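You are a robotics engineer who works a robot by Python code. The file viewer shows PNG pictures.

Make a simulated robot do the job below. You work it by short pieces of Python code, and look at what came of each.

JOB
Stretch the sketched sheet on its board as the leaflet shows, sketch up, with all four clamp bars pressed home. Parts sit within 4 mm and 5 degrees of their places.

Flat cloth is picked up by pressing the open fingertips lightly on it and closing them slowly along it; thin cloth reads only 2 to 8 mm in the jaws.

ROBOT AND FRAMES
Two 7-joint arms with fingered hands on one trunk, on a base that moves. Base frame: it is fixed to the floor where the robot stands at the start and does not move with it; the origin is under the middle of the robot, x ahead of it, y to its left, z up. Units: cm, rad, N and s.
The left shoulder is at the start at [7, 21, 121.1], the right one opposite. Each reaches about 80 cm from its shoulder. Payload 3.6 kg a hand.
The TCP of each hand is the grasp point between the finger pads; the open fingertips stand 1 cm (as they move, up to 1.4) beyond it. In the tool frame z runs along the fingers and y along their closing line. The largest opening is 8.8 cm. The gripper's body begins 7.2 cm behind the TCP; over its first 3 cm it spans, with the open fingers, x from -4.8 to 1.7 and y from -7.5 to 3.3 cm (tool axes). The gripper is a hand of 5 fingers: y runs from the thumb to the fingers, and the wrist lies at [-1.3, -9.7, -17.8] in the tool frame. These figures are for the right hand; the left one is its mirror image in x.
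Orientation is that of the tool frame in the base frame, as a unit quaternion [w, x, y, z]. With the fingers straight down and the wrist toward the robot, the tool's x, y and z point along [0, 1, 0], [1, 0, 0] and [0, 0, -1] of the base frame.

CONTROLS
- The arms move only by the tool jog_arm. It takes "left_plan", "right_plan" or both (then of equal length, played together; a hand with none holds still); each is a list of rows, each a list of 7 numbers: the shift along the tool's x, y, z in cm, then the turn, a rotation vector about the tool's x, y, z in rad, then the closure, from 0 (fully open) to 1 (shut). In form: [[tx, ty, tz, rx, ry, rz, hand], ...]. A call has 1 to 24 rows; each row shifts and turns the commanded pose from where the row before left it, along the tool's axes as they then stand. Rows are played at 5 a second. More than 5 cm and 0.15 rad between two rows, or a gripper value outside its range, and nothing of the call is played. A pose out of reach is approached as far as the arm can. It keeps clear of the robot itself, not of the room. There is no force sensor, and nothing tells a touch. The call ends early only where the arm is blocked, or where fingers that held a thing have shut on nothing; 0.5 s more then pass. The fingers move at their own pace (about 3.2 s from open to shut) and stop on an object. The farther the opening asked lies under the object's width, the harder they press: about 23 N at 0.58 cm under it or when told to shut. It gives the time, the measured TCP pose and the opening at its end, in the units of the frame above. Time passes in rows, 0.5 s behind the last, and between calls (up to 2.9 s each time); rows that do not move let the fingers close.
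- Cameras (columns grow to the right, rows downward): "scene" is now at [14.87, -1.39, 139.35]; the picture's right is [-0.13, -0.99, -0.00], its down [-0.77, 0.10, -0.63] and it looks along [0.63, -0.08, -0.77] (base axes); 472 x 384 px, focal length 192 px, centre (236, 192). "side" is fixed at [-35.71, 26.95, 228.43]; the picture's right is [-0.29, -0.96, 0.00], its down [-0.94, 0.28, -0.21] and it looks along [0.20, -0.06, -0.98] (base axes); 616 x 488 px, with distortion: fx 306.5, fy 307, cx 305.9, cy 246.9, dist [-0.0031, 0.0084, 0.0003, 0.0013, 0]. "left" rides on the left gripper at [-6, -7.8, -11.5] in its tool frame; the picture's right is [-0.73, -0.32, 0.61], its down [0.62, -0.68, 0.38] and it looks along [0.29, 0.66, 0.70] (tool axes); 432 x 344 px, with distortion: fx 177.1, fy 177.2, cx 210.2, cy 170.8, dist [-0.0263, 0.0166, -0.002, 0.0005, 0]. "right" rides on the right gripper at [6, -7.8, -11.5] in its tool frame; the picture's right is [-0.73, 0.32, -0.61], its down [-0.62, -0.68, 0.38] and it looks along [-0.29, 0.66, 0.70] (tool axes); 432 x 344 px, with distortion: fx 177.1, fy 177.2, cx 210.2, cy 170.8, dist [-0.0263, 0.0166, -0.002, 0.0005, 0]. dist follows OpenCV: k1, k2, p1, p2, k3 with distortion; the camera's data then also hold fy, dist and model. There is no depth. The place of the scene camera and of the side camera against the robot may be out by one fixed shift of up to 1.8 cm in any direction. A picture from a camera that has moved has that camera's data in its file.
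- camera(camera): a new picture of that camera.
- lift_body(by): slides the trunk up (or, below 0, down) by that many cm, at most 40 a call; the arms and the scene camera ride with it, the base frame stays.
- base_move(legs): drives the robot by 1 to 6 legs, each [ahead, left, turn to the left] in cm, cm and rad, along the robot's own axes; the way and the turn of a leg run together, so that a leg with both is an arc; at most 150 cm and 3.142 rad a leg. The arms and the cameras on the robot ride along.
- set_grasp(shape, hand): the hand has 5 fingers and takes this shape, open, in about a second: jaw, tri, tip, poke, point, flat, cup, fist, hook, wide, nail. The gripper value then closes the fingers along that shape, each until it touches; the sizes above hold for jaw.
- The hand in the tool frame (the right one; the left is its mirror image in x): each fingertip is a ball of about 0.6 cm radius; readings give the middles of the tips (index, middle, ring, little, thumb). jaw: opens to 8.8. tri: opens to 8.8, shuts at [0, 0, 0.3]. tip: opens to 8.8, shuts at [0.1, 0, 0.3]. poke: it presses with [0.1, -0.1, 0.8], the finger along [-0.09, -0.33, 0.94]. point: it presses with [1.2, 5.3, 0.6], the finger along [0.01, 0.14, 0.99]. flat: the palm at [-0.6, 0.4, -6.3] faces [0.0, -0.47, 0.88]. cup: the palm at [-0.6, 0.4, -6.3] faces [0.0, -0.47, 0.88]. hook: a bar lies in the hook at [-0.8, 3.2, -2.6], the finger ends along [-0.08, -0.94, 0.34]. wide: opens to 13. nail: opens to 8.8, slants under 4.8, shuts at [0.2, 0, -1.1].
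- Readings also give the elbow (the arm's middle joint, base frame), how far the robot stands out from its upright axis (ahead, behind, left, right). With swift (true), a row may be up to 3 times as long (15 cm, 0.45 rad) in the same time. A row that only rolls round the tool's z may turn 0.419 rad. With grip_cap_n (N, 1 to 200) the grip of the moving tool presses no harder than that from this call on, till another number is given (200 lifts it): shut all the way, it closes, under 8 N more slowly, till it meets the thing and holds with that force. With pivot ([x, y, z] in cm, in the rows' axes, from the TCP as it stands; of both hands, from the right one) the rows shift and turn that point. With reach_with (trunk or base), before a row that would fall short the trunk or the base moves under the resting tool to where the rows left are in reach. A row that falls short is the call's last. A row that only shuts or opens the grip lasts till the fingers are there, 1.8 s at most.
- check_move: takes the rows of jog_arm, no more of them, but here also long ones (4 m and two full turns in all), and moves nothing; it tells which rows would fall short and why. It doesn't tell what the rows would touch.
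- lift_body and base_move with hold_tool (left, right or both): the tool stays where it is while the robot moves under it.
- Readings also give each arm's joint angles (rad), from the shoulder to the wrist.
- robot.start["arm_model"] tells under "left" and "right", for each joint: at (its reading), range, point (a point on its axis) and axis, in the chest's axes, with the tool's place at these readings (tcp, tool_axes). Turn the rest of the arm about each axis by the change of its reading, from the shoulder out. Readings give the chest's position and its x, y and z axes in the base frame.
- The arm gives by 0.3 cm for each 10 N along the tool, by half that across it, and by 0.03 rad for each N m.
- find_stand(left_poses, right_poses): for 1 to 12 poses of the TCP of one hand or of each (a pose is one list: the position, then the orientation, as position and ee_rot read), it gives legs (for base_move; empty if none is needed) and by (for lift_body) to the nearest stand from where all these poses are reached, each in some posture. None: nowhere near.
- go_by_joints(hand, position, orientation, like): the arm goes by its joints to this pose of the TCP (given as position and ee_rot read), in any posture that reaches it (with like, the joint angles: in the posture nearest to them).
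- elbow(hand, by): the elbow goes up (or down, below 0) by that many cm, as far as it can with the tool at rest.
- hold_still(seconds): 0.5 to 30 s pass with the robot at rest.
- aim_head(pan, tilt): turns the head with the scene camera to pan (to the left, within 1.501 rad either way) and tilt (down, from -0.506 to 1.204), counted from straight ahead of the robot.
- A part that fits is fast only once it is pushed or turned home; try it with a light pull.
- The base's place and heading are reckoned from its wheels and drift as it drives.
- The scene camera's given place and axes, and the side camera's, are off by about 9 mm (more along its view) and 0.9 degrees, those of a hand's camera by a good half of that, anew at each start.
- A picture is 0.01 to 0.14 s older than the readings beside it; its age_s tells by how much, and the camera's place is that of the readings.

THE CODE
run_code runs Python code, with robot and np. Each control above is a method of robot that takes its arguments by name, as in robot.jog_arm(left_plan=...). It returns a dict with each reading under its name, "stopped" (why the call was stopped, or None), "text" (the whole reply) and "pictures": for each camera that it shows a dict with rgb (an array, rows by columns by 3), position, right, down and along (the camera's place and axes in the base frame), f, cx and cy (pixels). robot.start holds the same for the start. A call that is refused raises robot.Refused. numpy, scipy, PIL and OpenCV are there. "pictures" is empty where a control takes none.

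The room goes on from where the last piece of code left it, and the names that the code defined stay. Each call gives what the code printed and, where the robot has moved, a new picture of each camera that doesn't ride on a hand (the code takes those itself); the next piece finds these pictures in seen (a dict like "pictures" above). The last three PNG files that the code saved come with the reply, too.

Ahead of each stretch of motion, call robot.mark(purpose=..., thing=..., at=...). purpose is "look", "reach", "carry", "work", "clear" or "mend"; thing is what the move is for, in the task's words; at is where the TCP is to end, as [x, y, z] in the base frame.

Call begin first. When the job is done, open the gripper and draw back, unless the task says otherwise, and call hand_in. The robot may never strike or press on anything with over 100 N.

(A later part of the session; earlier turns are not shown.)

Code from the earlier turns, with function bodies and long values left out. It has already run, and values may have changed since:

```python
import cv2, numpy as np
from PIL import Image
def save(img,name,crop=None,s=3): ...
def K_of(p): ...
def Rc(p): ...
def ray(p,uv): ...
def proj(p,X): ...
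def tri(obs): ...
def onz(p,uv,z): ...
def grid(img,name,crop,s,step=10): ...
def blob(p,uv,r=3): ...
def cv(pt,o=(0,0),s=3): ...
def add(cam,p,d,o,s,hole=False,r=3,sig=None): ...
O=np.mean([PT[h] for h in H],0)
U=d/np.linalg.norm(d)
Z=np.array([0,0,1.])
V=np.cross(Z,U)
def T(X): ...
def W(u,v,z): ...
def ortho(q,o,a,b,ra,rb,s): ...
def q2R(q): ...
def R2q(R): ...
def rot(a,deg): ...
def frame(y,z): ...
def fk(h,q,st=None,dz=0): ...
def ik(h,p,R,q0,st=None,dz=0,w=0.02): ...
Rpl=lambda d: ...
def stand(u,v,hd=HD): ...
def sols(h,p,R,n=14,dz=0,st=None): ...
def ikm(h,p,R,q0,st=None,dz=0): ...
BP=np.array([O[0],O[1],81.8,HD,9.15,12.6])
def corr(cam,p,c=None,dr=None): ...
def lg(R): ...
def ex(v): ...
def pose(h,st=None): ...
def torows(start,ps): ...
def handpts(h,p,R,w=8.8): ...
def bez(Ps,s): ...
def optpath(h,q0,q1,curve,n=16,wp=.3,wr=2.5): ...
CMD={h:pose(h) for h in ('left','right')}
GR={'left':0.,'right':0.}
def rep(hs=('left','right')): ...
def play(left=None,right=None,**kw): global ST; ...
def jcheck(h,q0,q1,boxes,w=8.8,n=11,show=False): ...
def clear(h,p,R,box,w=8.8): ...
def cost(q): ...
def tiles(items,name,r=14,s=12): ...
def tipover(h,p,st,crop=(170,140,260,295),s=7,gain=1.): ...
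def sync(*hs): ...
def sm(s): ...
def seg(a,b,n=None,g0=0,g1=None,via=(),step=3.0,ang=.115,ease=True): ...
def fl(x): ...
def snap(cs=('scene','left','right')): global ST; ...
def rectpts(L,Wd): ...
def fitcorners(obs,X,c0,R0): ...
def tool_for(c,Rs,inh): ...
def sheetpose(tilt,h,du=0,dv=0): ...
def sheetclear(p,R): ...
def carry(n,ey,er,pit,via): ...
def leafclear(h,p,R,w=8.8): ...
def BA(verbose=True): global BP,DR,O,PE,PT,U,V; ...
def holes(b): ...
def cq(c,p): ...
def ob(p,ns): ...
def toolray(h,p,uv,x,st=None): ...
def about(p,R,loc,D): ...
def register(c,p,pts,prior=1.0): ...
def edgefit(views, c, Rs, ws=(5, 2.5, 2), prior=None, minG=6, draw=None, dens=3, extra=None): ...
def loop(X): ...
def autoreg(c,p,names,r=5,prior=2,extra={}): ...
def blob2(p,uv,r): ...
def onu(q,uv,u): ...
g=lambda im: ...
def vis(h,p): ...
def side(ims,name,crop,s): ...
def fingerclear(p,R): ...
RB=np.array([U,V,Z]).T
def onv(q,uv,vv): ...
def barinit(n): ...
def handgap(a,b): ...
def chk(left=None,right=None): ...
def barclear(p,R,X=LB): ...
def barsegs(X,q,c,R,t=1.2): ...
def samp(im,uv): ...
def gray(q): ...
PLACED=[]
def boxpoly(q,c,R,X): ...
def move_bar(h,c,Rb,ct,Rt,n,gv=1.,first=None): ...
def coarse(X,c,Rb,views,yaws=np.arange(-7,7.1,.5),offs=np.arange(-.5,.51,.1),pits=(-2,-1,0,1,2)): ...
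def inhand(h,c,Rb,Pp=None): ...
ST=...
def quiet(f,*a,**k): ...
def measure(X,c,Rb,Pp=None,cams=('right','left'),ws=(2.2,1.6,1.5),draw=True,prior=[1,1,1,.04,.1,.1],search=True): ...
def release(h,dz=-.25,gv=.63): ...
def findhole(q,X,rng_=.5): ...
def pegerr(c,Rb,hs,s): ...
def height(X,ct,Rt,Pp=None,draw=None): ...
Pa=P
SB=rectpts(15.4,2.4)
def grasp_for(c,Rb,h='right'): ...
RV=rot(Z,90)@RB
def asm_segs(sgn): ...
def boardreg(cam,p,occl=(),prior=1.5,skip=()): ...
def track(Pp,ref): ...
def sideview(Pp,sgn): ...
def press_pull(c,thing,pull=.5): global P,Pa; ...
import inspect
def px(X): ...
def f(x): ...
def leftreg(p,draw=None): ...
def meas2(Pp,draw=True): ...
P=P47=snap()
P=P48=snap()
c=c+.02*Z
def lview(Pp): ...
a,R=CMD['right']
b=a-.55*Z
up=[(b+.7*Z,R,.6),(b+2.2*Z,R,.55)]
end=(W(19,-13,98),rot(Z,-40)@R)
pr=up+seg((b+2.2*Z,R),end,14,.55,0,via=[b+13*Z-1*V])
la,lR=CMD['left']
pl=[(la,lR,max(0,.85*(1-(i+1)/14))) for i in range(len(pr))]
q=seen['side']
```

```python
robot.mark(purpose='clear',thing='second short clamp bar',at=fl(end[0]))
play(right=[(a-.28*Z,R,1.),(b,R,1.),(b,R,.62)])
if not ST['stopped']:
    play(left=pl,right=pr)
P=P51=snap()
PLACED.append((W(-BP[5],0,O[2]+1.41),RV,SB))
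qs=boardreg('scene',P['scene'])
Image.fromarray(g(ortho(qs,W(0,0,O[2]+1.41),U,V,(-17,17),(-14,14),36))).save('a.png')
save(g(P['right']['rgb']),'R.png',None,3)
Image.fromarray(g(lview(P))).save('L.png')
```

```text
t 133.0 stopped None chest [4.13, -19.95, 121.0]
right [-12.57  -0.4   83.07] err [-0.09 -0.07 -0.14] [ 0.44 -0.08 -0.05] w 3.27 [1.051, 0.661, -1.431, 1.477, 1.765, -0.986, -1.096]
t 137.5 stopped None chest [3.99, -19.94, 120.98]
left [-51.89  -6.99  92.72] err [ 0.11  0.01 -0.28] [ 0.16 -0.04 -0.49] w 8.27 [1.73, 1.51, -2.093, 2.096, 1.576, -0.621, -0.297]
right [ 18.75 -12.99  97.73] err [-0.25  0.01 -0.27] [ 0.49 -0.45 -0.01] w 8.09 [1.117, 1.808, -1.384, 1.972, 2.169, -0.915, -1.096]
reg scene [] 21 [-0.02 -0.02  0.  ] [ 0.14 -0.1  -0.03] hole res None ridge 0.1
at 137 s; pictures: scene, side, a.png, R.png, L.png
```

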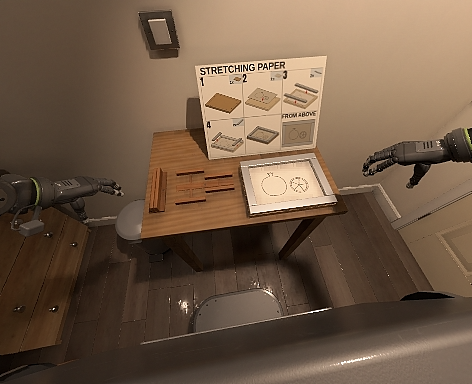

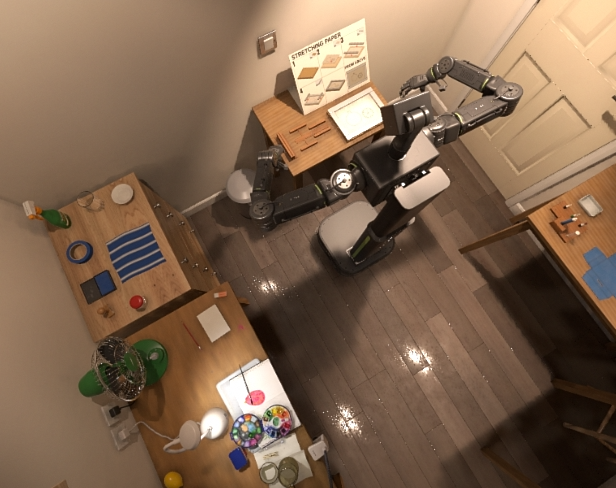

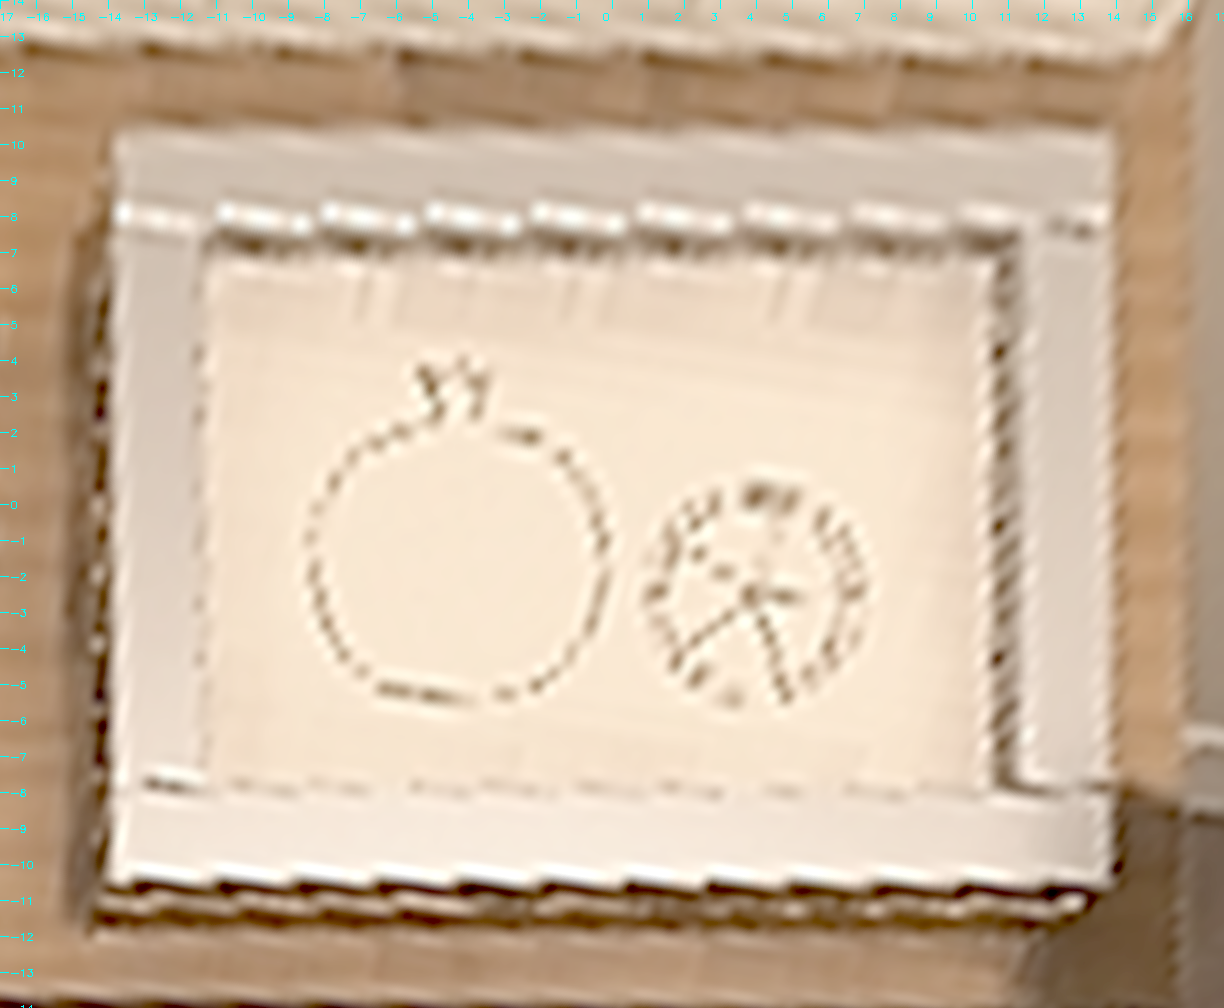

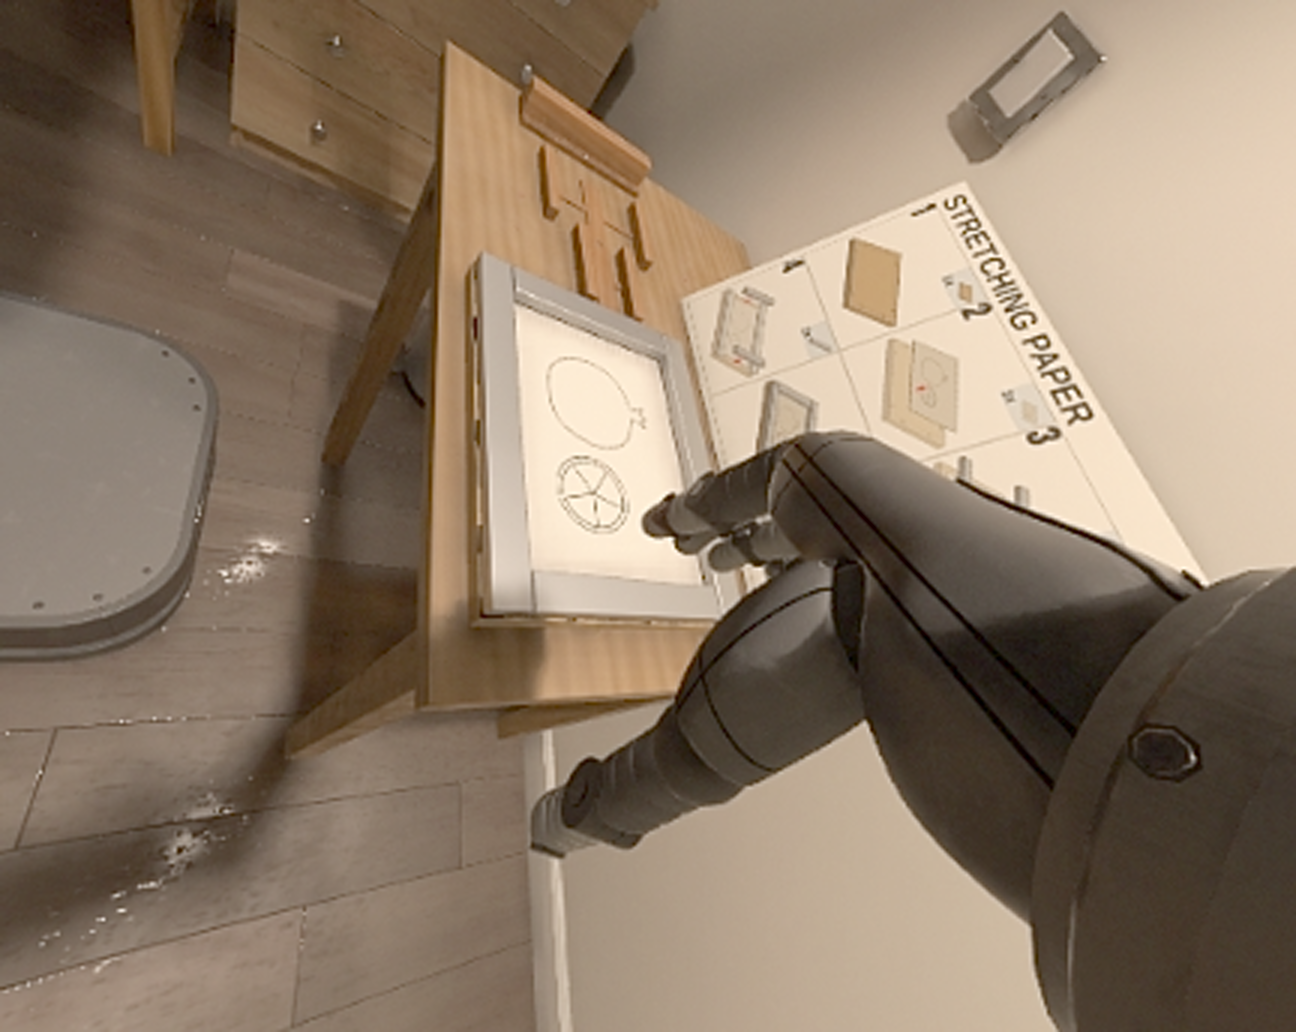

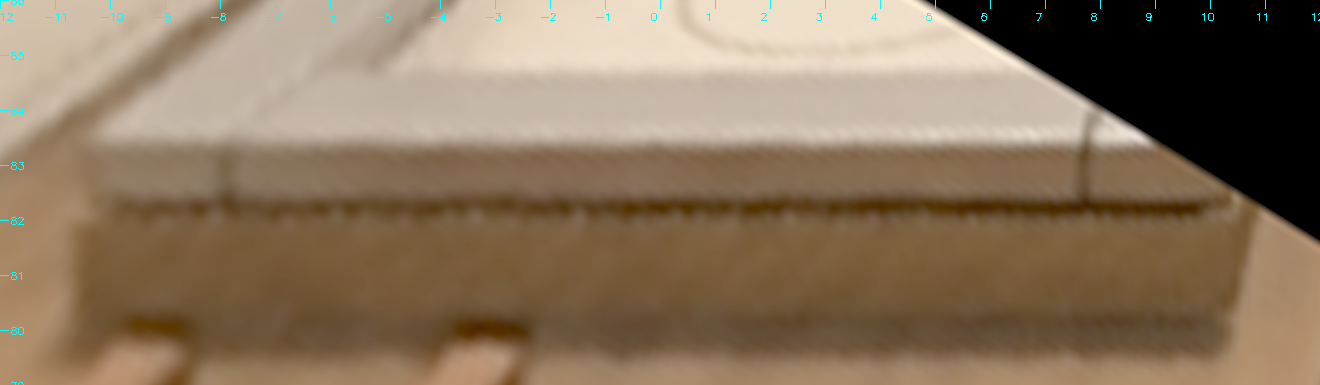

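```python
save(P['scene']['rgb'],'a.png',(135,45,355,245),6)
Image.fromarray(np.hstack([robot.start['pictures']['side']['rgb'],seen['side']['rgb']])).resize((1848,732),Image.BICUBIC).save('b.png')
save(P['right']['rgb'],'R.png',(140,70,260,220),8)
```

```text
at 137 s; pictures: a.png, b.png, R.png
```

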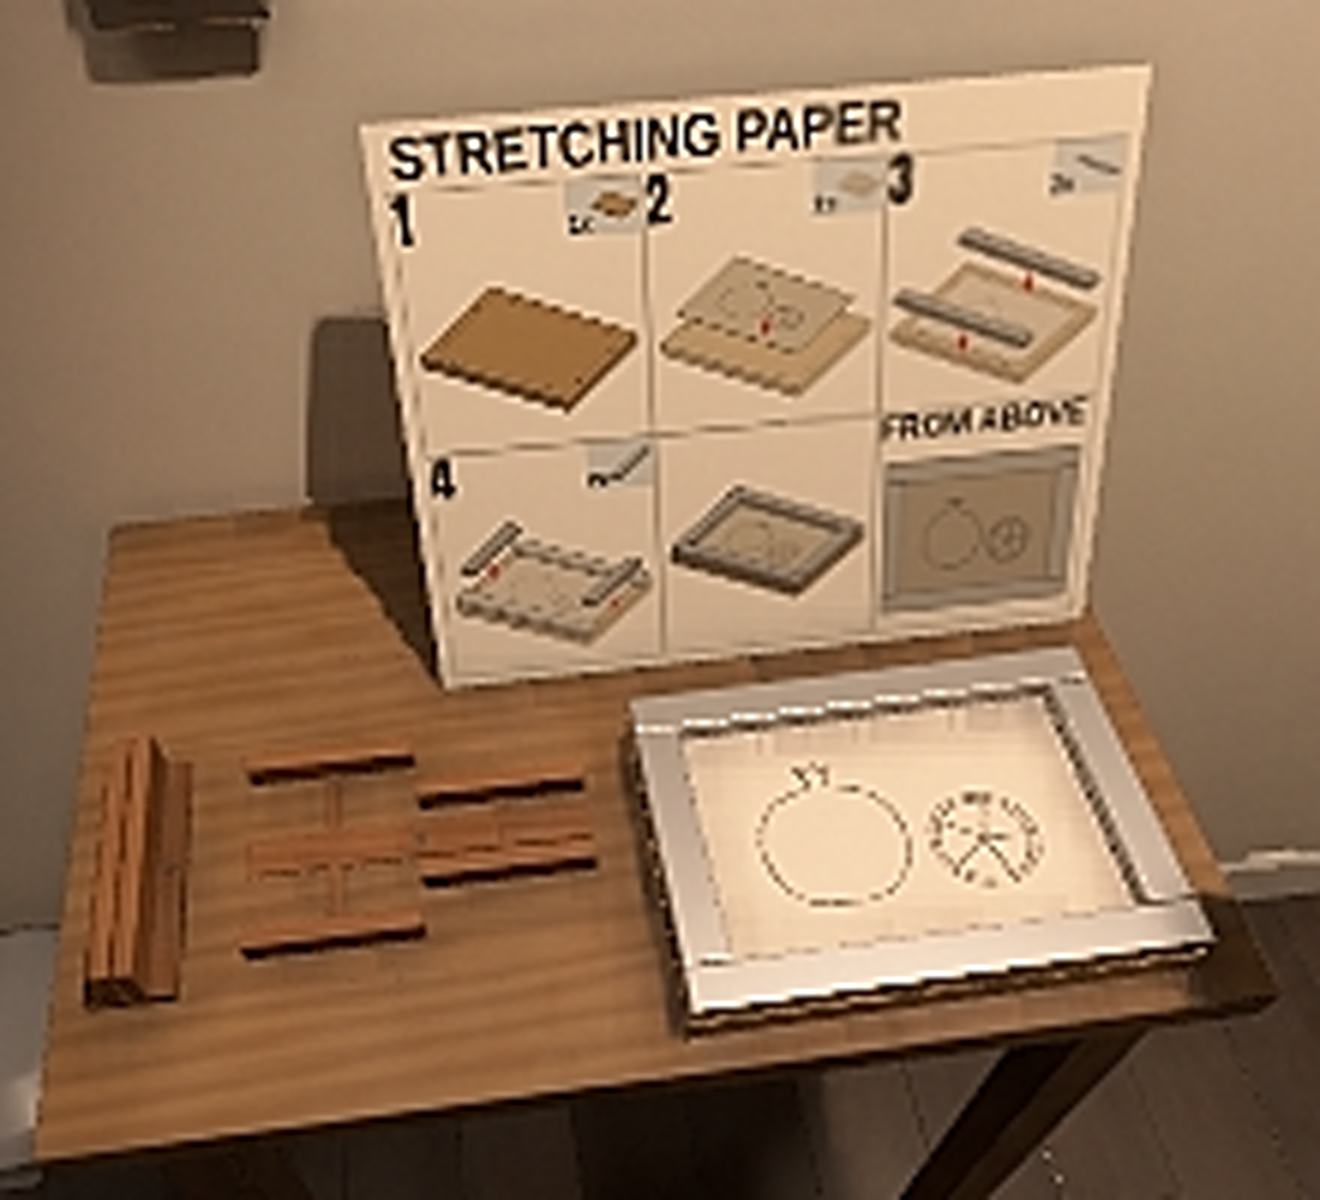

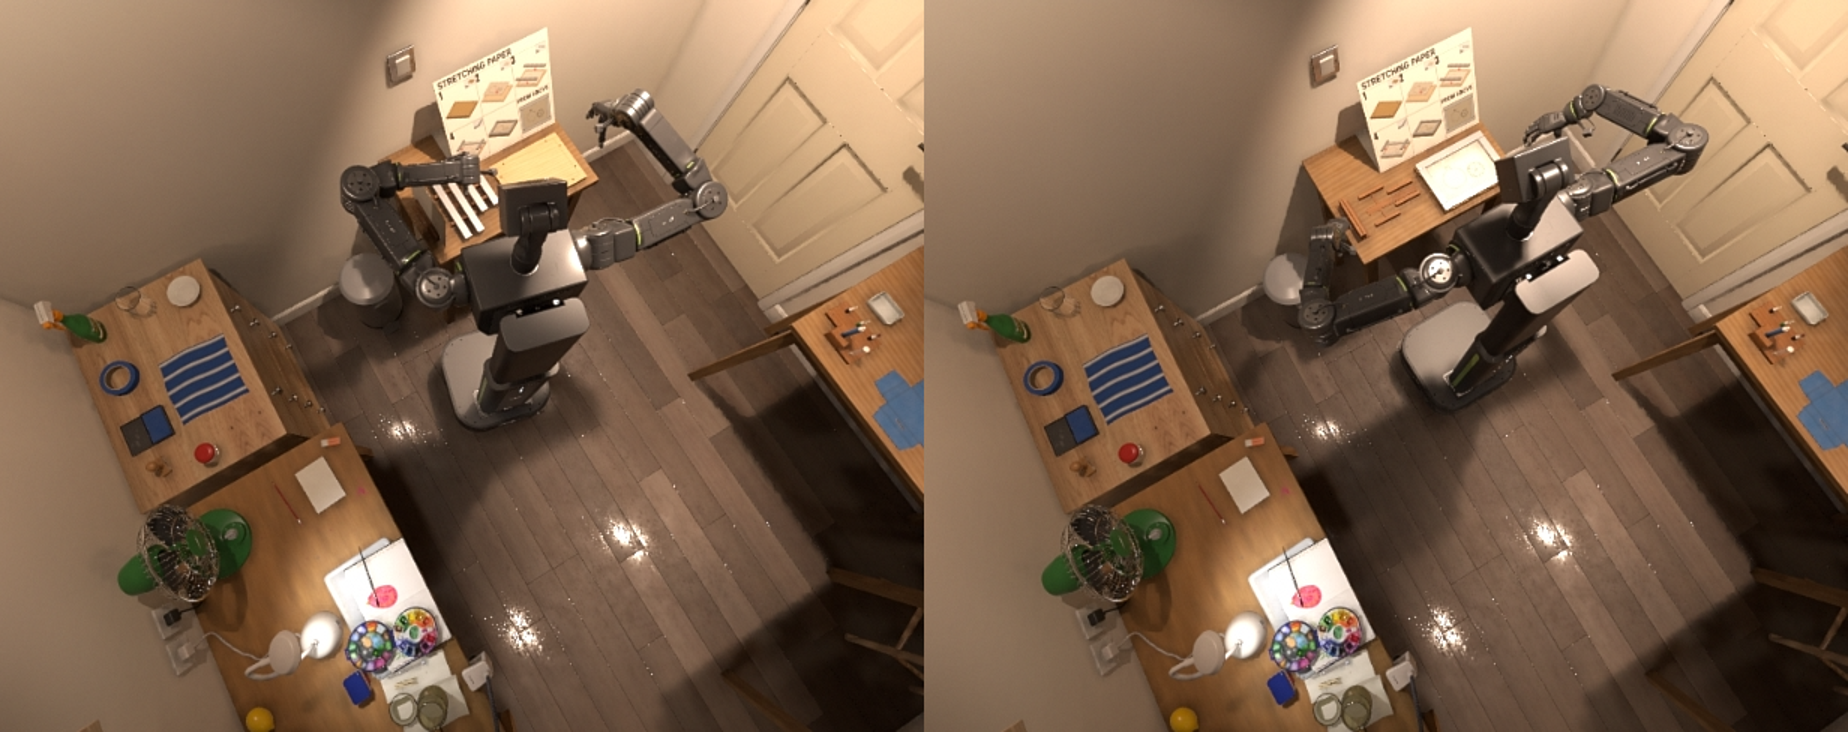

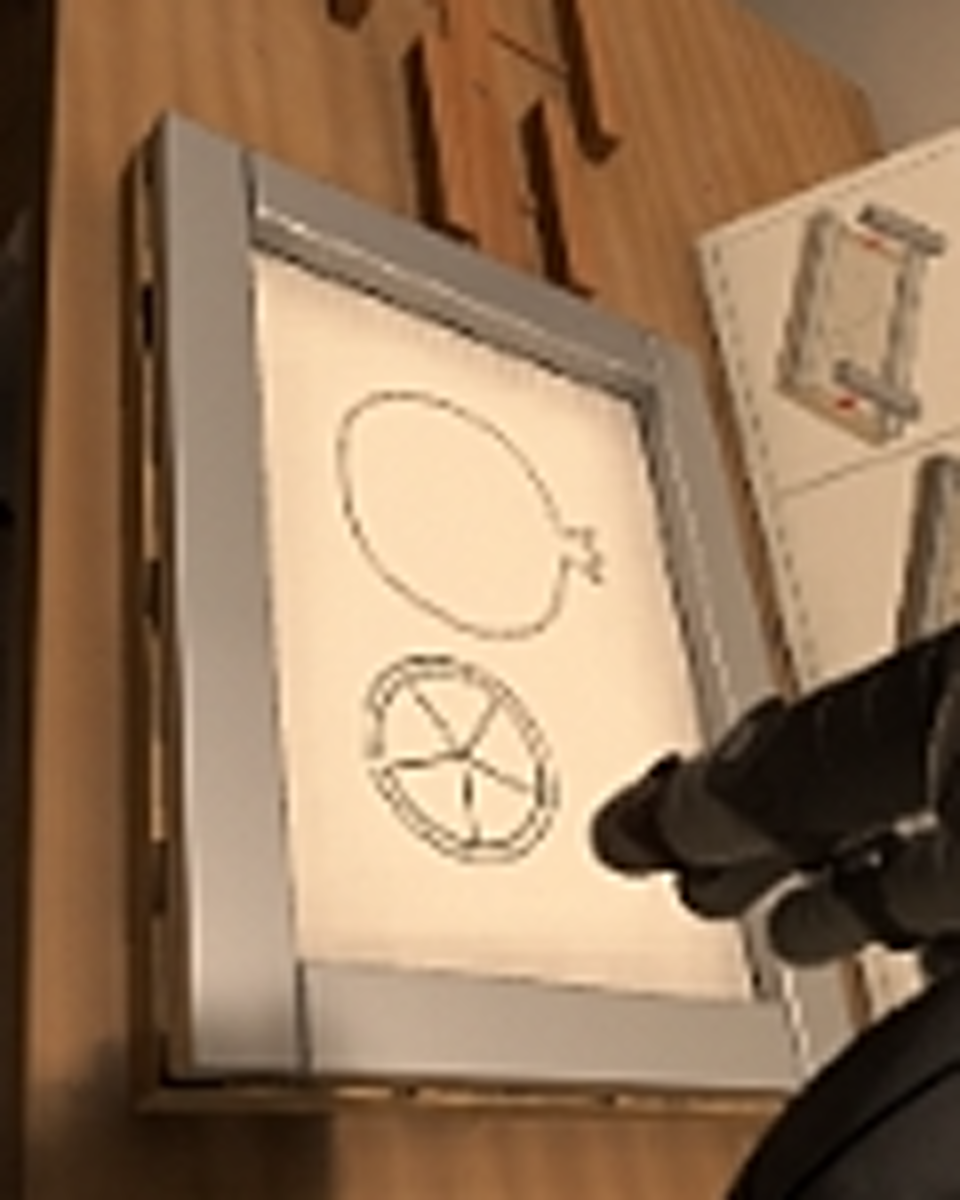

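Request:
hand_in()

```text
Handed in.
```

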